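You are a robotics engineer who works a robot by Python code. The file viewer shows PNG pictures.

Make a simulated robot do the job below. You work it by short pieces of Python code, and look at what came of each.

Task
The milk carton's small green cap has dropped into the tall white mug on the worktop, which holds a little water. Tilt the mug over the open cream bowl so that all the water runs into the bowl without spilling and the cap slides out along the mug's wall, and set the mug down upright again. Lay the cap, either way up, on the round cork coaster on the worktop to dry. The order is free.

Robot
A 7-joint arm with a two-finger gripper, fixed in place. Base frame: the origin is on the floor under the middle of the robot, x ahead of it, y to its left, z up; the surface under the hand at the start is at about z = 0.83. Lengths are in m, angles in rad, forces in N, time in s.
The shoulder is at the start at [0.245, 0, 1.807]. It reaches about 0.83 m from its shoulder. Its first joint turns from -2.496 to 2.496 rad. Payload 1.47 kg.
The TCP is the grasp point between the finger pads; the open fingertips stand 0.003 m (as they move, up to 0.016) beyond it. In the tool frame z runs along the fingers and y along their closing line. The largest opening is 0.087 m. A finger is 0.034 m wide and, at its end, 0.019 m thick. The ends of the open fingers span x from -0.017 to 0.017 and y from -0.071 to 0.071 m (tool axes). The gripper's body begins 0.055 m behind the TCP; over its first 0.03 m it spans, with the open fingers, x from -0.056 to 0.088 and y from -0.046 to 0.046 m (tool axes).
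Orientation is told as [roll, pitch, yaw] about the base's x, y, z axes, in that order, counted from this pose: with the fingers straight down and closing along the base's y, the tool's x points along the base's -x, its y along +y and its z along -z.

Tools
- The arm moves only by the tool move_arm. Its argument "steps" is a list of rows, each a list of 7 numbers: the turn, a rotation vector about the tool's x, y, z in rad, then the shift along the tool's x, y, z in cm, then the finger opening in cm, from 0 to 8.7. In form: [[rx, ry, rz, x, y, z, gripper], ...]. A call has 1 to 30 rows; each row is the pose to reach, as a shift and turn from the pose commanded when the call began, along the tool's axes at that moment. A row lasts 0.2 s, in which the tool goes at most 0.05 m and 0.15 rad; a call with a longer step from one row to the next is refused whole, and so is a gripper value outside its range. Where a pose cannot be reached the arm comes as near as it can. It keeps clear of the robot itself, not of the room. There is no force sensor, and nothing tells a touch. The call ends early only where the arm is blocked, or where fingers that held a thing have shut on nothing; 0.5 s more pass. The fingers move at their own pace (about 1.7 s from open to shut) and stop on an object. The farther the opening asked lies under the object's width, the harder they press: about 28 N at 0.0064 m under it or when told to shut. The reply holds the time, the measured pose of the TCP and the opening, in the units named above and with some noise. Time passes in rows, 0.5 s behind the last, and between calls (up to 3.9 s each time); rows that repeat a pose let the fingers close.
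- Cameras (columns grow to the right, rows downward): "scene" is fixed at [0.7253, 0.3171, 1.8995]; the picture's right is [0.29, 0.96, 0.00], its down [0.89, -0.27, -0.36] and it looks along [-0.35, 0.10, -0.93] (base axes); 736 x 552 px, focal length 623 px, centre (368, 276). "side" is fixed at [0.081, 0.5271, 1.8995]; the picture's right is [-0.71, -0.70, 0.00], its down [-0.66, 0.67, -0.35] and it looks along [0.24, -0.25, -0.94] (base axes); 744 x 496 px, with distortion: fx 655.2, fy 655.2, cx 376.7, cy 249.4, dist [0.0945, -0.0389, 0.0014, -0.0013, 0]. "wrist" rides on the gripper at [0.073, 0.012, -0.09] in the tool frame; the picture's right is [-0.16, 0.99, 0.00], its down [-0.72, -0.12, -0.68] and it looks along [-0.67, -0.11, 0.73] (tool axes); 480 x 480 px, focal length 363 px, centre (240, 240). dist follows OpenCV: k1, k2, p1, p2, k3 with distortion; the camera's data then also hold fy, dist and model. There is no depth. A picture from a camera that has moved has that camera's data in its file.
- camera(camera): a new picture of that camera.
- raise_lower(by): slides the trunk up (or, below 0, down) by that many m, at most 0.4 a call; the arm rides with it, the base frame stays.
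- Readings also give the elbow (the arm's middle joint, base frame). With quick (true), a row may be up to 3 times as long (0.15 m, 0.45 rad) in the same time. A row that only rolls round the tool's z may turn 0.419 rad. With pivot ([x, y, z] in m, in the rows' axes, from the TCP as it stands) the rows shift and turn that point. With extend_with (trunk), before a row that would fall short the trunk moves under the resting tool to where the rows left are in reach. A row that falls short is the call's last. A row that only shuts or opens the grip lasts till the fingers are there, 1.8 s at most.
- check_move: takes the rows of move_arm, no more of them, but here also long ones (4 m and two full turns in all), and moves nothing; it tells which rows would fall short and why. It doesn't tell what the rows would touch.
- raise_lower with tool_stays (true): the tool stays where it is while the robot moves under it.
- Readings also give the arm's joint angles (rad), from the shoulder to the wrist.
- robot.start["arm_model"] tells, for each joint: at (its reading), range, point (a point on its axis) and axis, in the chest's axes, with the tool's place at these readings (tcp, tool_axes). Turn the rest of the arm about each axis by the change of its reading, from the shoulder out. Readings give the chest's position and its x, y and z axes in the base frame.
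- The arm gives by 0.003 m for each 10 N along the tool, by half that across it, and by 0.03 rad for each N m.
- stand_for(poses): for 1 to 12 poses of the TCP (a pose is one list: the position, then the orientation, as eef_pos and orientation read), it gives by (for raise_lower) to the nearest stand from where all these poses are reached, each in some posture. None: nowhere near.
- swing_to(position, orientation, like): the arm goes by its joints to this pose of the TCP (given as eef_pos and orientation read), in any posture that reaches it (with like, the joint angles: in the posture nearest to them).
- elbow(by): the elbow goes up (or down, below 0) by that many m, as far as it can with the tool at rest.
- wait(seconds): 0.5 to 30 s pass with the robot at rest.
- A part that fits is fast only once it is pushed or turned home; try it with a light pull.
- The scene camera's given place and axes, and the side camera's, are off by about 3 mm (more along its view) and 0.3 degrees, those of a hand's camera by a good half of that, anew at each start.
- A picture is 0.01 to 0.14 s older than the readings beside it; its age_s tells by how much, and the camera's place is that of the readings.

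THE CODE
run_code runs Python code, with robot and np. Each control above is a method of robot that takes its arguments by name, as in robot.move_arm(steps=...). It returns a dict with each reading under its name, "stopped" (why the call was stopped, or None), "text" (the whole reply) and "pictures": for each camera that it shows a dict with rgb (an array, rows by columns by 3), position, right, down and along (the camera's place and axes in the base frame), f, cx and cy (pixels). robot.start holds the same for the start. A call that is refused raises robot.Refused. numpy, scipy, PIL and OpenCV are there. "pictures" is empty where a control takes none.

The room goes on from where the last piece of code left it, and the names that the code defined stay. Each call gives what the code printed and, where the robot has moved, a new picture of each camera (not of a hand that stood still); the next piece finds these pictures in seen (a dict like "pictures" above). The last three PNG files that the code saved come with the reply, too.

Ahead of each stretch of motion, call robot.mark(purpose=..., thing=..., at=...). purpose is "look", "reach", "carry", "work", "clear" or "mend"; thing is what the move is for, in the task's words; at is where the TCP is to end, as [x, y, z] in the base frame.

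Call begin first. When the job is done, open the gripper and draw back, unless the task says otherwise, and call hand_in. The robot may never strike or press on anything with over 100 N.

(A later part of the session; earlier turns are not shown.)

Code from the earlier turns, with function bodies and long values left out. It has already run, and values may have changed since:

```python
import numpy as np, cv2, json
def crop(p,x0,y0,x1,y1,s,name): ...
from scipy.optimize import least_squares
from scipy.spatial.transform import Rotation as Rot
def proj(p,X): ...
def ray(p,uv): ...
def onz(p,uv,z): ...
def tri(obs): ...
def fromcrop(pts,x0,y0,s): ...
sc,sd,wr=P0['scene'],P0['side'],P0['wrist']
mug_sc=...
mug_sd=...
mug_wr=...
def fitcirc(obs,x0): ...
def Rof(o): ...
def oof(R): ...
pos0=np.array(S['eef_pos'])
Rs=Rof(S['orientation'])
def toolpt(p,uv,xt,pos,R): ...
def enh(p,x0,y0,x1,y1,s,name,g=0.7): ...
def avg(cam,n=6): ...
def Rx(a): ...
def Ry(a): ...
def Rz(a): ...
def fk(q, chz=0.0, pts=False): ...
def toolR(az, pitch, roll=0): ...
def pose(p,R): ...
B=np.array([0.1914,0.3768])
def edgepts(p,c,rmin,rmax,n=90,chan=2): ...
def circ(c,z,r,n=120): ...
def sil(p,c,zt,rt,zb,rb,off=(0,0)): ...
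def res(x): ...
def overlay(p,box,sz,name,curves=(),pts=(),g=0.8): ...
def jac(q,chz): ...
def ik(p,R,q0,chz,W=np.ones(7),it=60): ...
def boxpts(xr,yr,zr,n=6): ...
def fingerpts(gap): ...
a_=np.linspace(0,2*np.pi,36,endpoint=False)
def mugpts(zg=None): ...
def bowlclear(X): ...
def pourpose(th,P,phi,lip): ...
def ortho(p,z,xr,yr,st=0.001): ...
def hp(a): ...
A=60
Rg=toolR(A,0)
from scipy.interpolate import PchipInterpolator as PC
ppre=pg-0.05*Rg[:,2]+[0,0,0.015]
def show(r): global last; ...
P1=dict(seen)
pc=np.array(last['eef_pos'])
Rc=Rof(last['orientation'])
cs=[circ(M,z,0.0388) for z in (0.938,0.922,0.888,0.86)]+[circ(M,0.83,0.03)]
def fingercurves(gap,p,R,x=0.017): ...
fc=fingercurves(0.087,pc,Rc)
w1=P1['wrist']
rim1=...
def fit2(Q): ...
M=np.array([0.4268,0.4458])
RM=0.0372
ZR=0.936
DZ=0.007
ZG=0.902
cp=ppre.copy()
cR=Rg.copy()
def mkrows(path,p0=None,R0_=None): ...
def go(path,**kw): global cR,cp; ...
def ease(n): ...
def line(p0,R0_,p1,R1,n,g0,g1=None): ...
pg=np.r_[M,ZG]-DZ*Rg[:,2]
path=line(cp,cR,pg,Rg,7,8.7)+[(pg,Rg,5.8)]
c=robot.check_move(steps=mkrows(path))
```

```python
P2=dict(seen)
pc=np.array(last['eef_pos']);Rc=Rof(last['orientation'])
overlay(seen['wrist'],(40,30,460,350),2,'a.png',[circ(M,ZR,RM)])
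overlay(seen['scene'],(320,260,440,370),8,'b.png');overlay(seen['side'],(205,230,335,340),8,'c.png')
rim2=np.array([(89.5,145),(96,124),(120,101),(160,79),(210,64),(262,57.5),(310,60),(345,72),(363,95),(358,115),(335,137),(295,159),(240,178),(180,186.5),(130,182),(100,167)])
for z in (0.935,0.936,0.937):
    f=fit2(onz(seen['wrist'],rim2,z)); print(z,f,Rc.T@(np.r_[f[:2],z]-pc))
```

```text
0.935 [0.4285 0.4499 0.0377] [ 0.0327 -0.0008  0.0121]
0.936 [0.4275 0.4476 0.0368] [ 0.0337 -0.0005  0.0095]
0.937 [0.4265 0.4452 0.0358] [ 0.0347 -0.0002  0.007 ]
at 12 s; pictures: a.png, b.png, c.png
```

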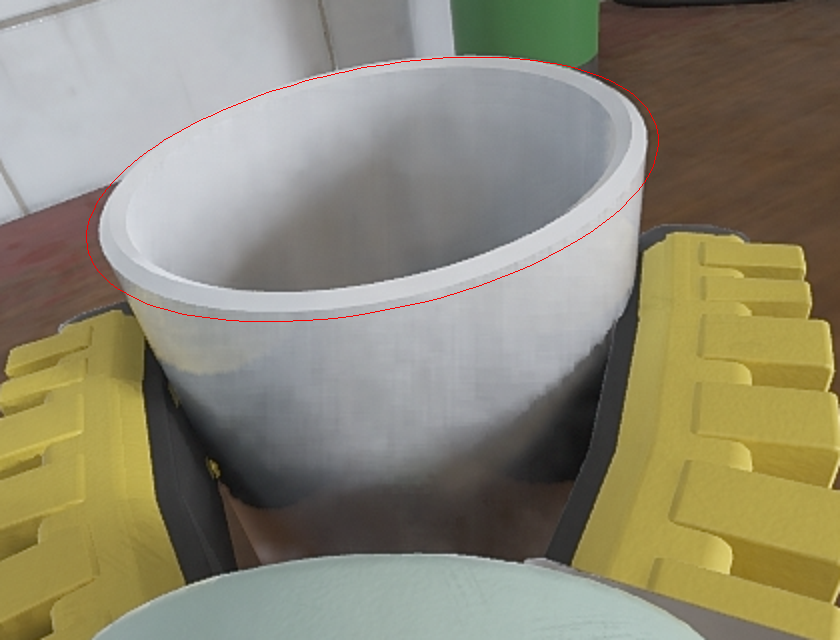

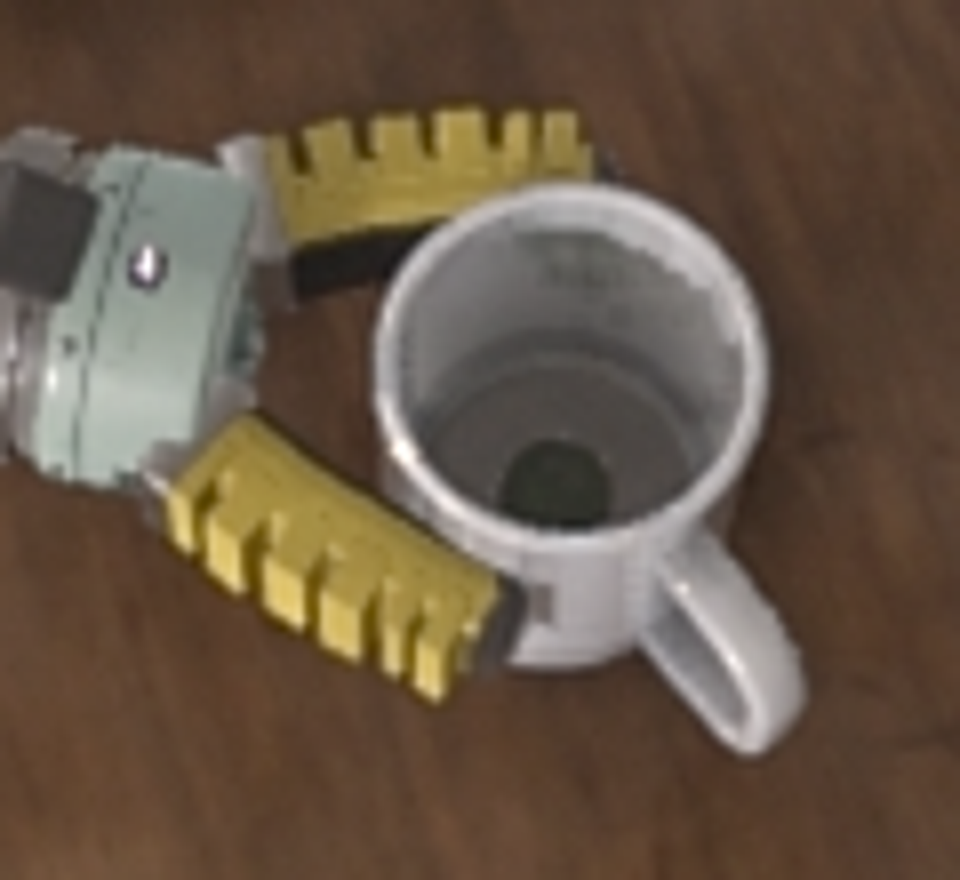

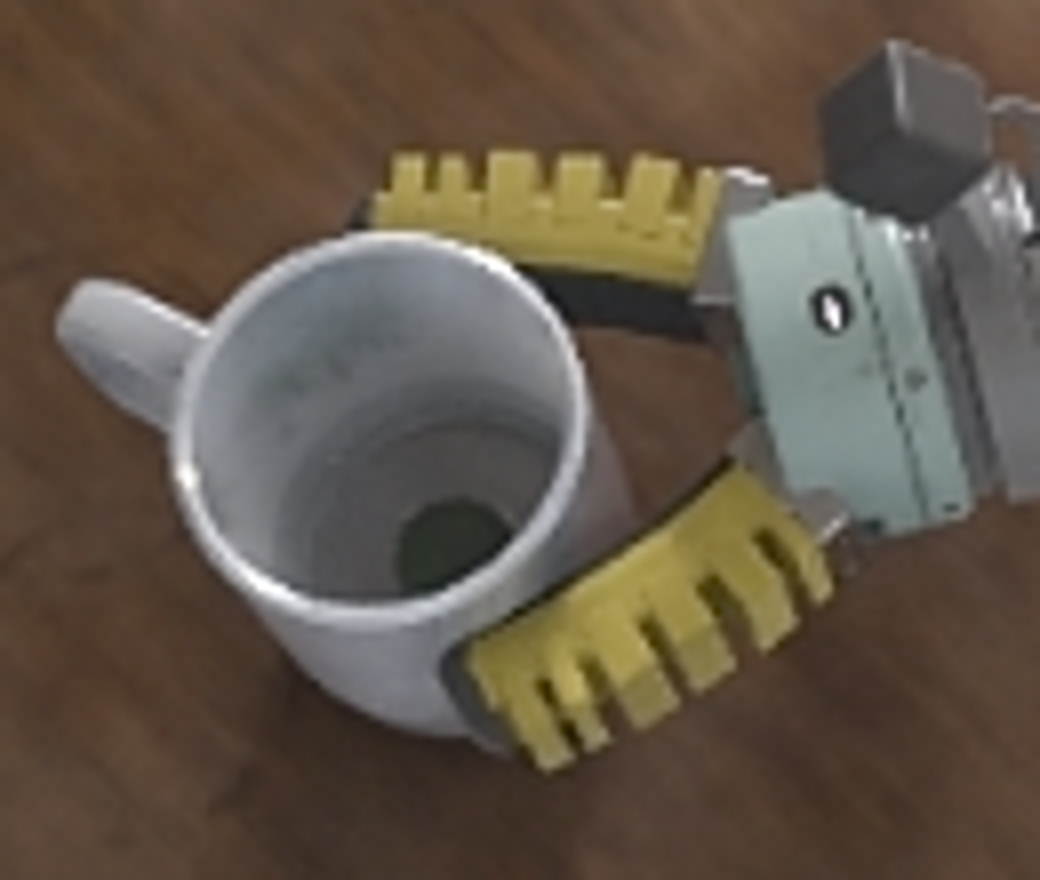

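```python
print(toolpt(sd,fromcrop([(550,772),(645,728),(735,665),(833,590),(467,647),(735,465),(395,153),(485,150),(635,157),(720,170),(372,215),(690,285)],205,230,8),0.014,pc,Rc))
print(toolpt(sc,fromcrop([(575,112),(440,110),(310,125),(268,140),(435,702),(330,650),(210,565),(170,530),(500,580),(248,415)],320,260,8),0.014,pc,Rc))
prof=np.array([(0.037,0.008),(0.045,0.012),(0.055,0.008),(0.064,0.001),(0.060,-0.018),(0.053,-0.04),(0.043,-0.062)])
prof=np.vstack([np.linspace(prof[i],prof[i+1],5) for i in range(len(prof)-1)])
FING=np.array([[x,sg*y,z] for y,z in prof for sg in (1,-1) for x in np.linspace(-0.017,0.017,7)])
BODY=np.vstack([np.stack([0.04*np.cos(a_),0.043*np.sin(a_),0*a_+z],1) for z in np.linspace(-0.055,-0.16,16)]+[boxpts((-0.056,-0.03),(-0.016,0.016),(-0.103,-0.068)),boxpts((0.055,0.092),(-0.005,0.03),(-0.115,-0.075))])
HAND=np.vstack([FING,BODY]); DZ=0.009
Mheld=(pg+DZ*Rg[:,2])[:2]
for phi,dy in ((90,0),(90,0.012),(80,0),(80,0.012),(70,0.01)):
    row=[]
    for th in (45,60,70,80,90,100,110,120,130,140):
        for z in np.arange(1.0,0.86,-0.002):
            p,R=pourpose(th,180,phi,[B[0]+0.02,B[1]+dy,z])
            ch,cm=bowlclear(HAND@R.T+p),bowlclear(mugpts()@R.T+p)
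            if min(ch,cm)<0.01: break
        row.append(f"{th}:{z:.3f}{'h' if ch<cm else 'm'}")
    print(phi,dy,row)
```

```text
[[ 0.014  -0.0696 -0.0067]
 [ 0.014  -0.0661 -0.0259]
 [ 0.014  -0.0587 -0.0452]
 [ 0.014  -0.0492 -0.0668]
 [ 0.014  -0.0413  0.0034]
 [ 0.014  -0.0196 -0.0543]
 [ 0.014   0.0618 -0.004 ]
 [ 0.014   0.0577 -0.0213]
 [ 0.014   0.0483 -0.0496]
 [ 0.014   0.0411 -0.0653]
 [ 0.014   0.0502  0.0031]
 [ 0.014   0.019  -0.0541]]
[[ 0.014  -0.0629 -0.004 ]
 [ 0.014  -0.0568 -0.032 ]
 [ 0.014  -0.0472 -0.058 ]
 [ 0.014  -0.0419 -0.0659]
 [ 0.014   0.069  -0.004 ]
 [ 0.014   0.0633 -0.0272]
 [ 0.014   0.0514 -0.0553]
 [ 0.014   0.0461 -0.0651]
 [ 0.014   0.041   0.0032]
 [ 0.014   0.0184 -0.0554]]
90 0 ['45:0.968m', '60:0.948h', '70:0.944h', '80:0.940h', '90:0.936h', '100:0.926h', '110:0.918h', '120:0.910h', '130:0.906h', '140:0.902h']
90 0.012 ['45:0.968m', '60:0.946h', '70:0.942h', '80:0.940h', '90:0.936h', '100:0.926h', '110:0.918h', '120:0.910h', '130:0.914h', '140:0.928h']
80 0 ['45:0.968m', '60:0.946h', '70:0.944h', '80:0.940h', '90:0.934h', '100:0.924h', '110:0.916h', '120:0.908h', '130:0.902h', '140:0.898h']
80 0.012 ['45:0.968m', '60:0.942h', '70:0.940h', '80:0.938h', '90:0.932h', '100:0.924h', '110:0.916h', '120:0.908h', '130:0.898h', '140:0.906h']
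70 0.01 ['45:0.968m', '60:0.942h', '70:0.940h', '80:0.936h', '90:0.930h', '100:0.920h', '110:0.912h', '120:0.904h', '130:0.896h', '140:0.886h']
at 12 s; pictures: none, as the robot has not moved
```

```python
prof=np.array([(0.037,0.006),(0.045,0.010),(0.056,0.005),(0.066,-0.005),(0.061,-0.026),(0.053,-0.047),(0.045,-0.066)])
prof=np.vstack([np.linspace(prof[i],prof[i+1],5) for i in range(len(prof)-1)])
FING=np.array([[x,sg*y,z] for y,z in prof for sg in (1,-1) for x in np.linspace(-0.017,0.017,7)]); HAND=np.vstack([FING,BODY])
PHI=85; PF=172; G=5.6
u=np.array([np.cos(np.radians(PF)),np.sin(np.radians(PF))]); Bp=B+[0,0.003]
lipz=PC([50,60,70,80,90,100,110,120,130,140,150],[0.962,0.951,0.946,0.942,0.936,0.927,0.919,0.912,0.908,0.907,0.912])
lipd=PC([50,60,90,120,150],[0.026,0.022,0.02,0.024,0.022])
def pp(th): return pourpose(th,PF,PHI,[*(Bp-float(lipd(th))*u),float(lipz(th))])
plift=pg+[0,0,0.035]
p50,R50=pp(50)
def bez(P,t):
    P=np.array(P,float)
    while len(P)>1: P=P[:-1]*(1-t)+P[1:]*t
    return P[0]
def carry(t):
    p=bez([plift,plift+[-0.02,-0.012,0.03],p50+[0.05,0.015,0.008],p50],t)
    th=50*max(0,(t-0.15)/0.85)**1.4; P=A+PHI+(PF-A-PHI)*t
    return p,Rz(np.radians(P))@Ry(np.radians(th))@toolR(-PHI,0)
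lift=line(pg,Rg,plift,Rg,5,G)
car=[(*carry(t),G) for t in ease(20)]
pour=[(*pp(th),G) for th in np.linspace(50,145,20)[1:]]
q=np.array(last['joint angles']); chz=1.349
for i,(p,R,g) in enumerate(lift+car+pour):
    q,e=ik(p,R,q,chz)
    if i%2==0: print(i,round(np.degrees(np.arccos(np.clip(R[2,0],-1,1)))),p,q,round(e,4),round(bowlclear(HAND@R.T+p),3),round(bowlclear(mugpts()@R.T+p),3))
print(robot.check_move(steps=mkrows((lift+car+pour)[1::2]))['text'])
```

```text
0 0 [0.4233 0.4397 0.9056] [-1.31    0.1156 -0.0024  0.1151  0.3728  0.2668  2.871 ] 0.0 0.052 0.134
2 0 [0.4233 0.4397 0.9247] [-1.2729  0.0843 -0.0169  0.1808  0.3982  0.2137  2.7827] 0.0 0.055 0.134
4 0 [0.4233 0.4397 0.937 ] [-1.2452  0.0694 -0.0296  0.2145  0.407   0.1847  2.7311] 0.0 0.059 0.134
6 0 [0.4215 0.4386 0.9395] [-1.2509  0.0631 -0.0249  0.2248  0.4047  0.1759  2.7374] 0.0 0.061 0.132
8 0 [0.415  0.4348 0.9457] [-1.2675  0.0457 -0.0129  0.2517  0.3996  0.1544  2.7544] 0.0 0.065 0.124
10 1 [0.402  0.4271 0.9537] [-1.2894  0.0191 -0.0001  0.2893  0.3871  0.1266  2.7555] 0.0 0.068 0.11
12 7 [0.3817 0.4154 0.9614] [-1.3098 -0.0141  0.006   0.3321  0.3483  0.0966  2.7034] 0.0 0.065 0.092
14 14 [0.3558 0.4011 0.9674] [-1.3386 -0.049   0.0059  0.3724  0.2855  0.0715  2.6241] 0.0 0.047 0.07
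16 24 [0.328  0.3866 0.9708] [-1.3782 -0.0805 -0.0003  0.4045  0.204   0.0543  2.5294] 0.0 0.031 0.049
18 33 [0.3025 0.3745 0.9719] [-1.4235 -0.1045 -0.0106  0.4259  0.1152  0.0447  2.4309] 0.0 0.024 0.033
20 42 [0.2826 0.3661 0.9711] [-1.4641 -0.1194 -0.021   0.4374  0.0344  0.0407  2.3433] 0.0 0.022 0.023
22 48 [0.2702 0.3616 0.9699] [-1.4912 -0.1266 -0.0276  0.4419 -0.0227  0.0396  2.2818] 0.0 0.018 0.017
24 50 [0.2659 0.3603 0.9692] [-1.5008 -0.1286 -0.0297  0.4429 -0.0439  0.0395  2.259 ] 0.0 0.017 0.016
26 60 [0.2599 0.3611 0.9669] [-1.4968 -0.1277 -0.0664  0.4408 -0.1586  0.0389  2.1288] 0.0 0.01 0.018
28 70 [0.2554 0.3618 0.9701] [-1.4969 -0.1295 -0.1008  0.4468 -0.2714  0.0316  2.0022] 0.0 0.009 0.025
30 80 [0.2499 0.3625 0.9735] [-1.5007 -0.1309 -0.1398  0.4511 -0.3892  0.0274  1.8724] 0.0 0.009 0.032
32 90 [0.2436 0.3634 0.974 ] [-1.4947 -0.1308 -0.1826  0.4482 -0.5111  0.0327  1.7375] 0.0 0.009 0.036
34 100 [0.2376 0.3643 0.9703] [-1.4631 -0.1299 -0.2253  0.4362 -0.6319  0.0498  1.596 ] 0.0 0.008 0.036
36 110 [0.2317 0.3651 0.9663] [-1.4123 -0.1306 -0.268   0.4212 -0.7478  0.0722  1.4435] 0.0 0.008 0.036
38 120 [0.2243 0.3661 0.9619] [-1.3391 -0.1336 -0.3128  0.4019 -0.8577  0.1011  1.2703] 0.0 0.008 0.036
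40 130 [0.2154 0.3674 0.959 ] [-1.2551 -0.14   -0.3566  0.3817 -0.9557  0.1319  1.0767] 0.0 0.01 0.039
42 140 [0.206  0.3687 0.9575] [-1.1683 -0.1492 -0.3935  0.3618 -1.0379  0.1617  0.871 ] 0.0 0.013 0.042
every row is in reach
at 12 s; pictures: scene, wrist, side
```

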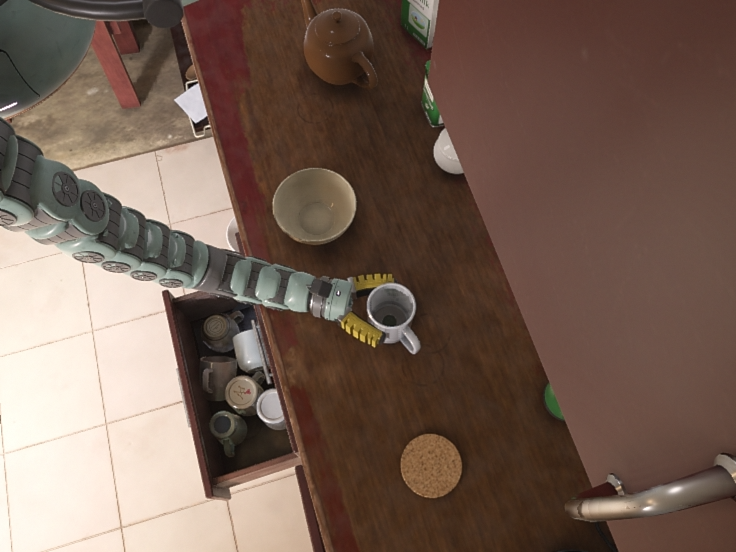

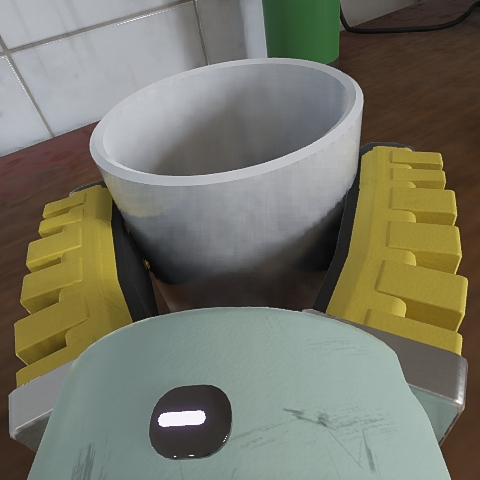

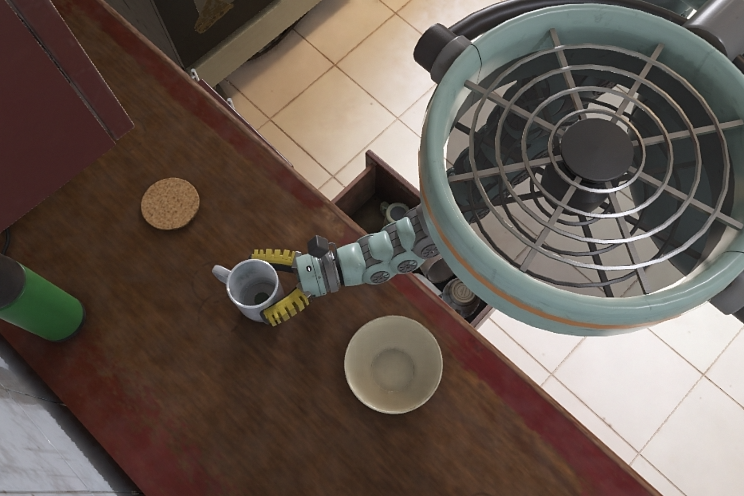

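```python
PHI=90; PF=176; G=5.8
u=np.array([np.cos(np.radians(PF)),np.sin(np.radians(PF))])
lipz=PC([50,60,70,80,90,100,110,120,130,140,150],[0.962,0.952,0.948,0.944,0.939,0.930,0.922,0.915,0.911,0.911,0.916])
p50,R50=pp(50)
robot.mark(purpose='carry',thing='tall white mug',at=[float(v) for v in p50])
r=go(line(pg,Rg,plift,Rg,5,G))
w=robot.camera(camera='wrist')['pictures']['wrist']
def shift(a,b,box):
    x0,y0,x1,y1=box; ga=cv2.cvtColor(a['rgb'],cv2.COLOR_RGB2GRAY); gb=cv2.cvtColor(b['rgb'],cv2.COLOR_RGB2GRAY)
    m=cv2.matchTemplate(gb[y0-25:y1+25,x0-25:x1+25],ga[y0:y1,x0:x1],cv2.TM_CCOEFF_NORMED); j=np.unravel_index(m.argmax(),m.shape); return j[1]-25,j[0]-25,round(float(m.max()),2)
print(shift(P2['wrist'],w,(125,140,320,200)))
```

```text
time: 13.6
eef_pos: [0.4241, 0.4393, 0.9356]
orientation: [-0.781, 1.569, -2.875]
finger_gap: 0.0668
joint angles: [-1.244, 0.072, -0.028, 0.211, 0.398, 0.187, 2.745]
elbow: [0.2761, 0.1191, 1.0069]
joints allow a turn about the tool's z of: [0.349, -6.109]
trunk travel left (down, up): [-0.725, 0.515]
chest position: [-0.0001, -0.0008, 1.3489]
chest axes: [[1.0, 0.0, -0.0003], [0.0, 1.0, -0.0004], [0.0003, 0.0004, 1.0]]
err [ 0.0008 -0.0004 -0.0014] [-0.0005  0.0017  0.0004] stopped None
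(np.int64(8), np.int64(-21), 0.91)
at 14 s; pictures: scene, wrist, side
```

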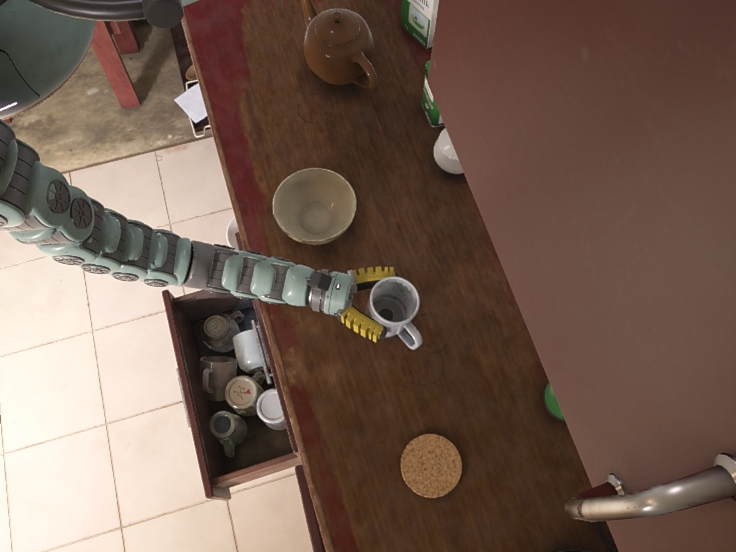

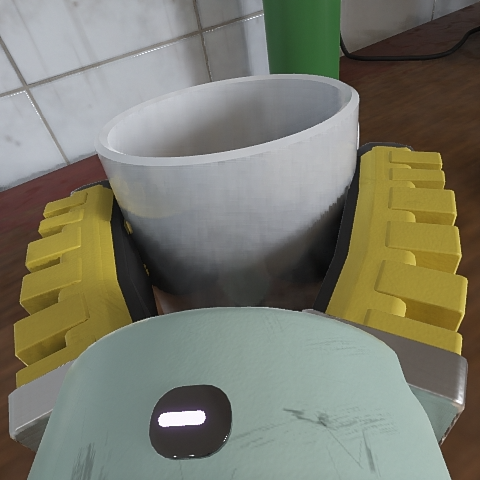

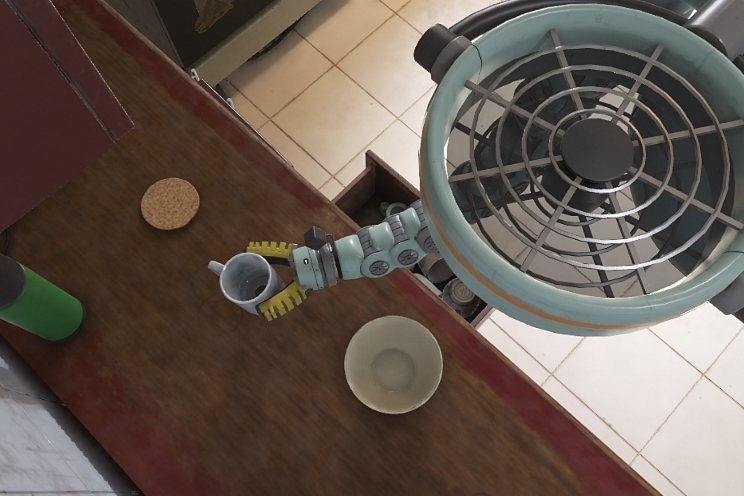

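```python
P3=dict(seen); print(shift(w,seen['wrist'],(125,120,320,180)))
rr=robot.camera(camera='wrist'); print(rr['text']); w2=rr['pictures']['wrist']; print(shift(w,w2,(125,120,320,180)))
overlay(w2,(70,40,390,330),3,'a.png')
overlay(seen['scene'],(320,250,440,360),8,'b.png');overlay(seen['side'],(200,220,330,330),8,'c.png')
```

```text
(np.int64(0), np.int64(0), 1.0)
taken
(np.int64(0), np.int64(0), 1.0)
at 14 s; pictures: a.png, b.png, c.png
```

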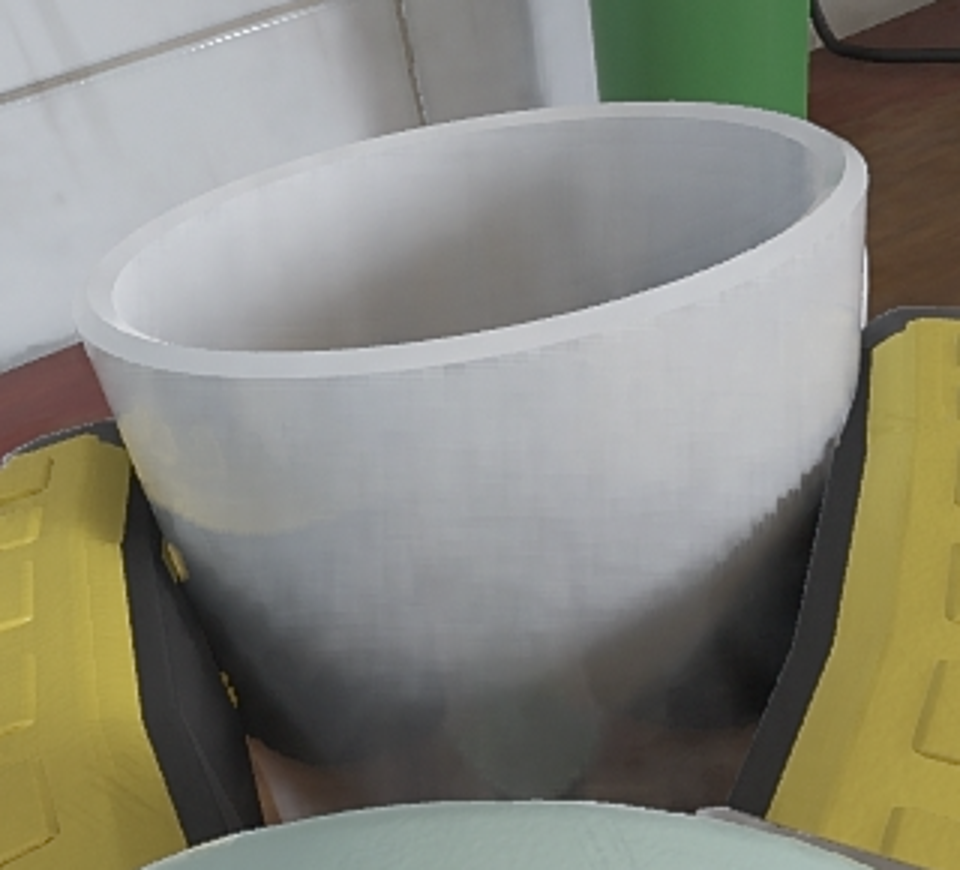

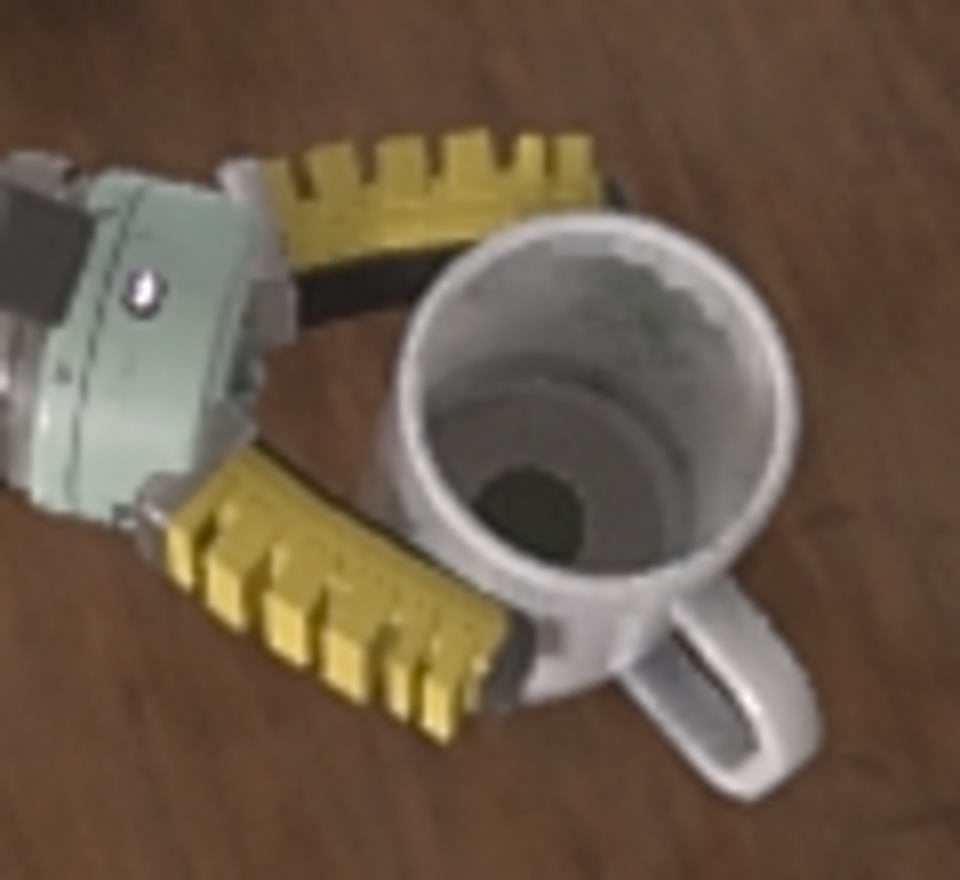

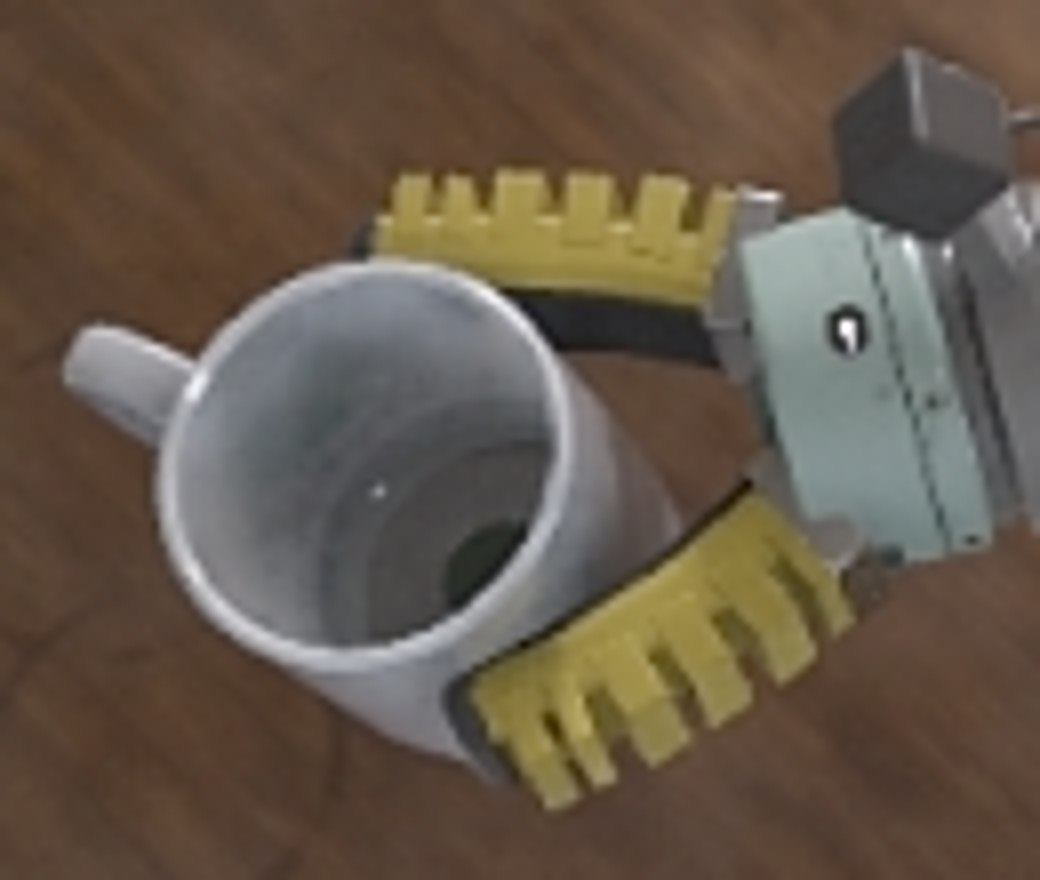

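```python
CAMT=dict(position=Rs.T@(wr['position']-pos0),right=Rs.T@wr['right'],down=Rs.T@wr['down'],along=Rs.T@wr['along'],f=wr['f'],cx=240.,cy=240.)
print(CAMT)
def fitrim(uv,Rm=0.037):
    d=ray(CAMT,uv); o=CAMT['position']
    def res(x):
        n=np.array([1,x[3],x[4]]); t=((x[:3]-o)@n)/(d@n); Q=o+d*t[:,None]
        return np.linalg.norm(Q-x[:3],axis=1)-Rm
    s=least_squares(res,[0.034,0,0.009,0,0]); x=s.x
    return x[:3],np.degrees(np.arctan(x[3:])),'axis at x=0:',x[1:3]-x[0]*x[3:],np.std(s.fun)
rim3=fromcrop([(74,315),(95,265),(160,212),(280,163),(420,126),(540,106),(650,101),(760,108),(830,130),(868,170),(850,210),(780,262),(660,312),(520,350),(400,371),(280,378),(170,371),(105,350)],70,40,3)
rim2b=fromcrop([(99,232),(122,181),(180,132),(260,92),(340,68),(440,56),(520,58),(590,74),(630,98),(647,135),(630,172),(570,220),(480,266),(380,299),(280,313),(190,305),(125,277)],40,30,2)
print(fitrim(rim2b));print(fitrim(rim3))
```

```text
{'position': array([ 0.0735,  0.0137, -0.0898]), 'right': array([-0.1576,  0.9875,  0.0002]), 'down': array([-0.7241, -0.1154, -0.6801]), 'along': array([-0.6716, -0.1073,  0.7332]), 'f': 363.4, 'cx': 240.0, 'cy': 240.0}
(array([0.0334, 0.0018, 0.0097]), array([-0.4785, -0.6563]), 'axis at x=0:', array([0.0021, 0.0101]), np.float64(0.0005006090764478285))
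(array([0.0313, 0.0021, 0.0128]), array([0.2844, 6.6442]), 'axis at x=0:', array([0.0019, 0.0091]), np.float64(0.00026013264060677764))
at 14 s; pictures: none, as the robot has not moved
```

```python
Bp=B+[0,0.0]; p50,R50=pp(50)
car=[(*carry(t),G) for t in ease(20)]
print(min(bowlclear(mugpts()@R.T+p) for p,R,g in car),min(bowlclear(HAND@R.T+p) for p,R,g in car))
c=robot.check_move(steps=mkrows(car+[(*pp(th),G) for th in range(60,150,10)])); print(c['text'])
if 'every row' in c['text']:
    r=go(car)
```

```text
0.016099895580165332 0.01490593415816395
every row is in reach
time: 17.8
eef_pos: [0.2659, 0.3606, 0.9684]
orientation: [1.571, 0.7, -0.069]
finger_gap: 0.0668
joint angles: [-1.508, -0.119, -0.014, 0.414, 0.0, 0.091, 2.246]
elbow: [0.2401, -0.0031, 1.0072]
joints allow a turn about the tool's z of: [1.571, -6.109]
trunk travel left (down, up): [-0.725, 0.515]
chest position: [-0.0001, -0.0008, 1.3489]
chest axes: [[1.0, 0.0, -0.0003], [0.0, 1.0, -0.0003], [0.0003, 0.0003, 1.0]]
err [-0.0006 -0.0019 -0.0002] [0.0003 0.0019 0.0007] stopped None
at 18 s; pictures: scene, wrist, side
```

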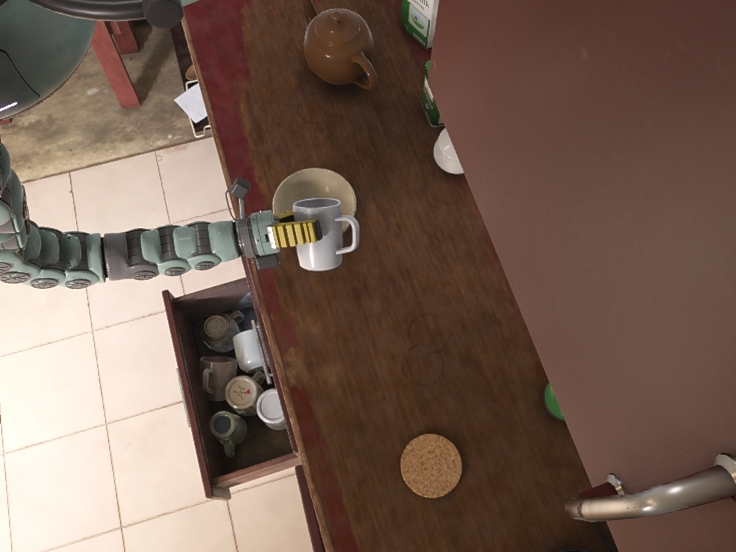

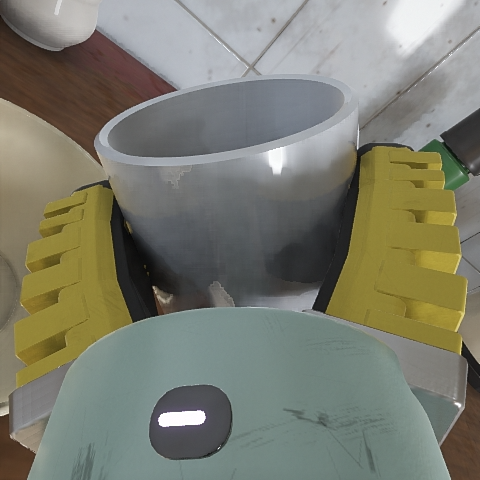

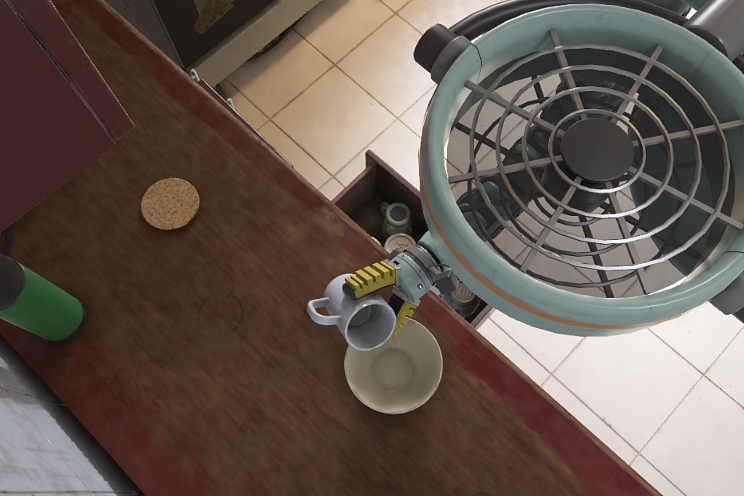

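```python
P4=dict(seen)
def mugcurves(p,R,c=(0.031,0.0,0.013),tilt=7):
    Rm=Ry(-np.radians(tilt)); out=[]
    for h in (0,-0.09):
        X=np.stack([0*a_+h,RM*np.cos(a_),RM*np.sin(a_)],1)@Rm.T+c; X=np.vstack([X,X[:1]]); out.append(X@R.T+p)
    return out
pc=np.array(last['eef_pos']);Rc=Rof(last['orientation']); mc=mugcurves(pc,Rc)
lip=mc[0][np.argmin(mc[0][:,2])]; print('lip',lip,lip[:2]-B)
bc=[circ(B,0.9,0.0735),circ(B,0.84,0.033),np.array([lip,[*lip[:2],0.84]])]
overlay(seen['wrist'],(0,0,480,480),2,'a.png',mc[:1]+bc)
overlay(seen['scene'],(220,155,380,285),6,'b.png',mc+bc);overlay(seen['side'],(295,245,460,425),6,'c.png',mc+bc)
```

```text
lip [0.2206 0.3832 0.9598] [0.0292 0.0064]
at 18 s; pictures: a.png, b.png, c.png
```

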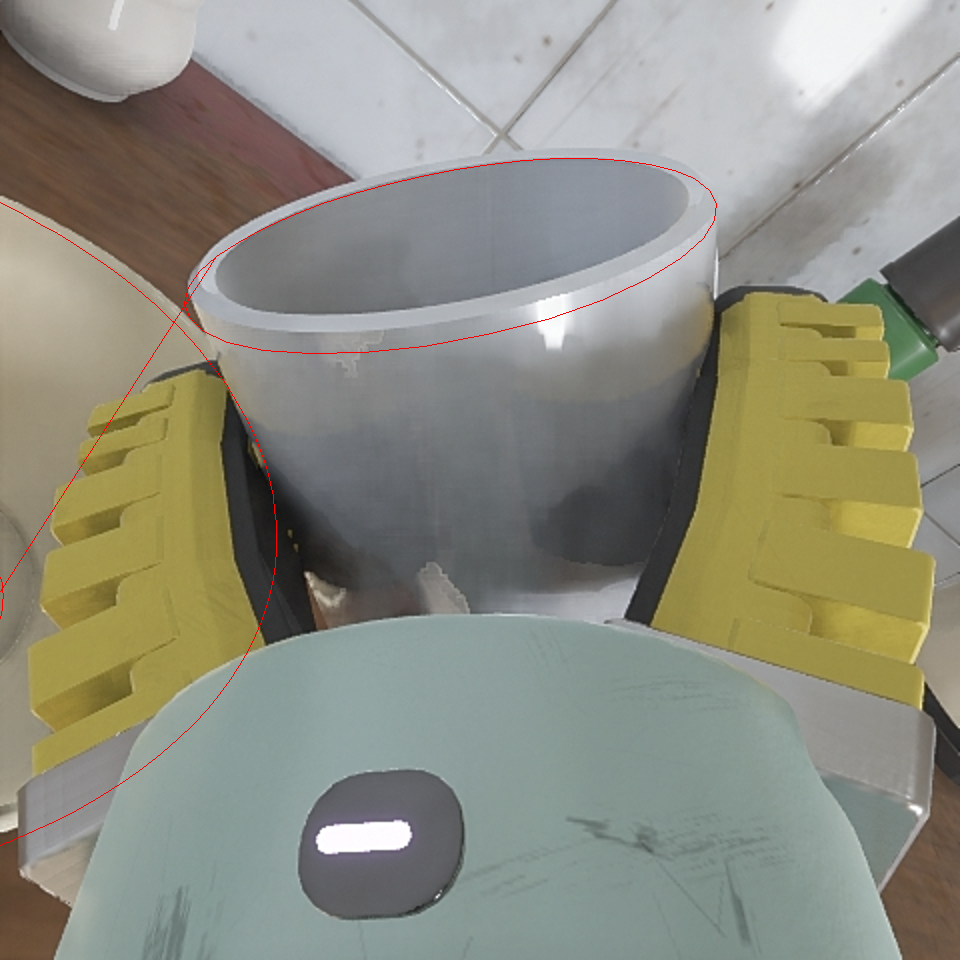

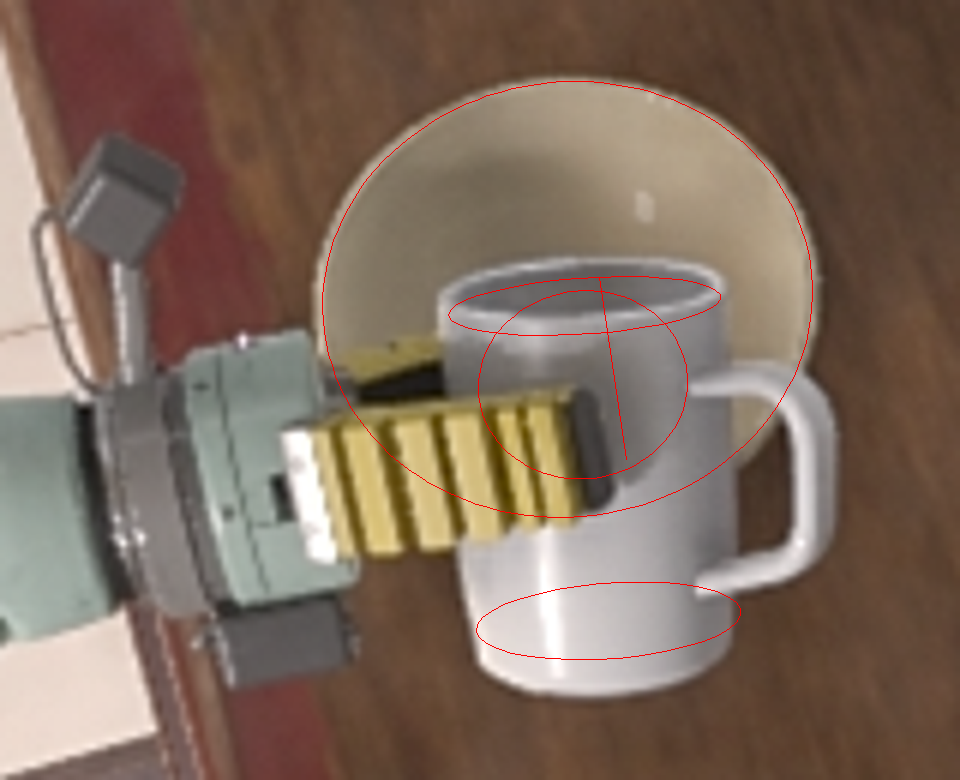

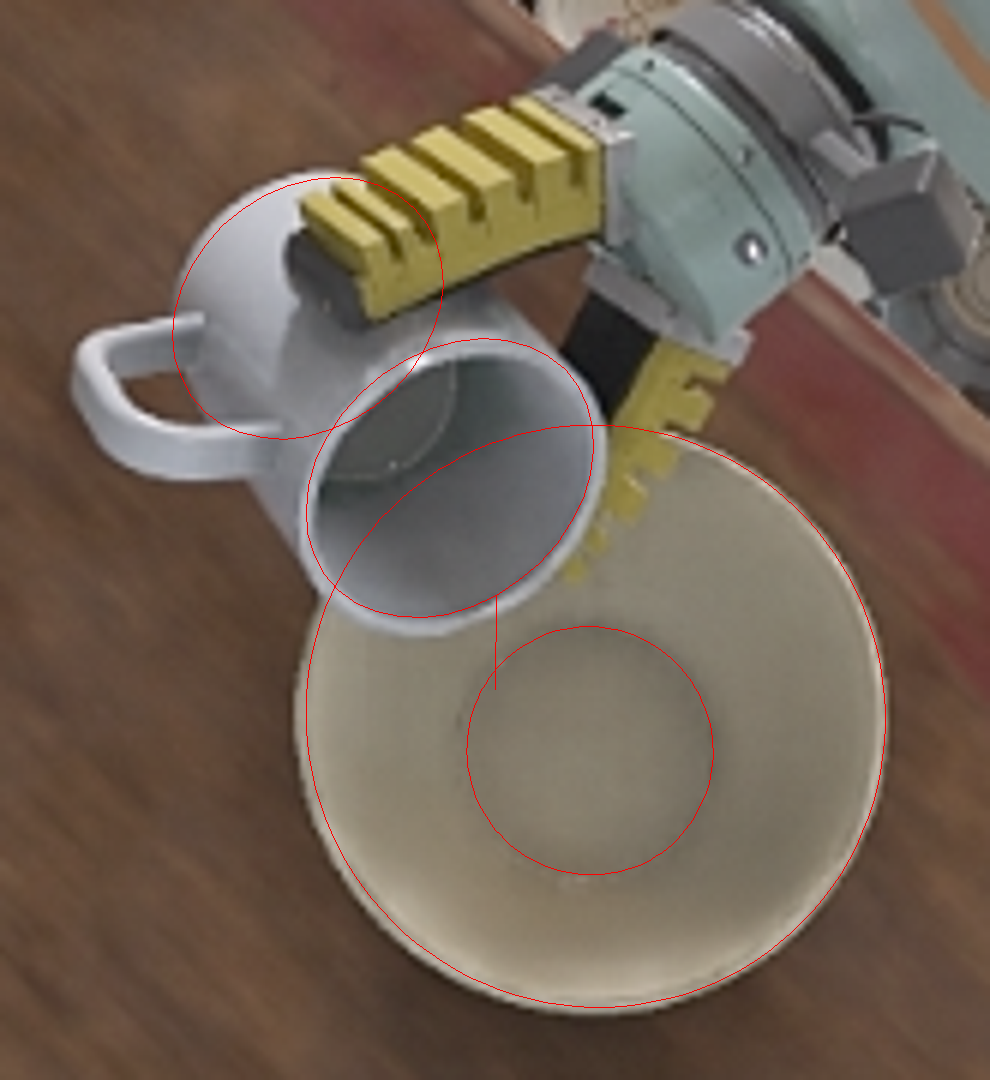

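```python
lipz=PC([50,60,70,80,90,100,110,120,130,140,150],[0.962,0.954,0.950,0.946,0.941,0.932,0.924,0.917,0.913,0.912,0.917])
thf=PC([0,2,6,24,28,30],[50,53.5,65,96,105,108])
path=[(*pp(float(thf(i))),G) for i in range(1,31)]
print(min(bowlclear(HAND@R.T+p) for p,R,g in path))
robot.mark(purpose='work',thing='tall white mug: pour the water and the cap into the cream bowl',at=[float(v) for v in pp(125)[0]])
r=go(path)
```

```text
0.010921747015088561
time: 24.4
eef_pos: [0.2345, 0.3636, 0.9709]
orientation: [1.57, -0.308, -0.069]
finger_gap: 0.0668
joint angles: [-1.454, -0.12, -0.141, 0.412, -0.515, 0.099, 1.489]
elbow: [0.1982, -0.0001, 1.0099]
joints allow a turn about the tool's z of: [2.793, -5.061]
trunk travel left (down, up): [-0.725, 0.515]
chest position: [-0.0, -0.0008, 1.3489]
chest axes: [[1.0, 0.0, -0.0002], [0.0, 1.0, -0.0003], [0.0002, 0.0003, 1.0]]
err [ 0.0004 -0.0012 -0.0005] [-0.0003  0.0062  0.0006] stopped None
at 25 s; pictures: scene, wrist, side
```

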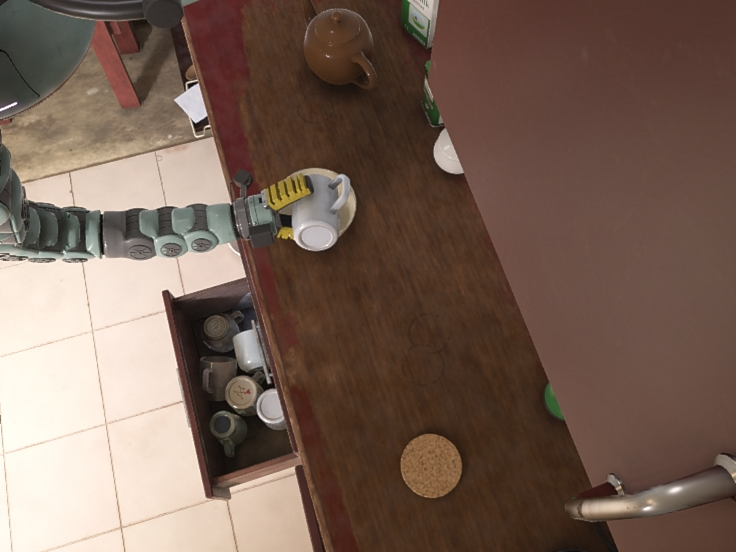

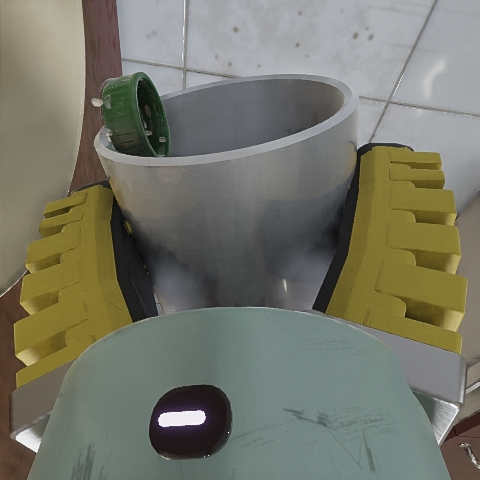

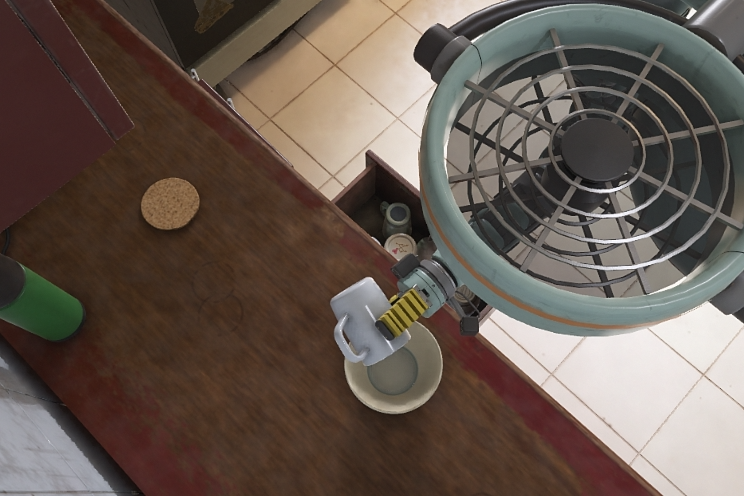

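```python
P5=dict(seen)
overlay(P5['wrist'],(70,50,200,180),7,'a.png')
w=robot.camera(camera='wrist')['pictures']['wrist']; s_=robot.camera(camera='side')['pictures']['side']
overlay(w,(0,0,480,480),2,'b.png');overlay(s_,(310,255,470,425),6,'c.png')
```

```text
at 25 s; pictures: a.png, b.png, c.png
```

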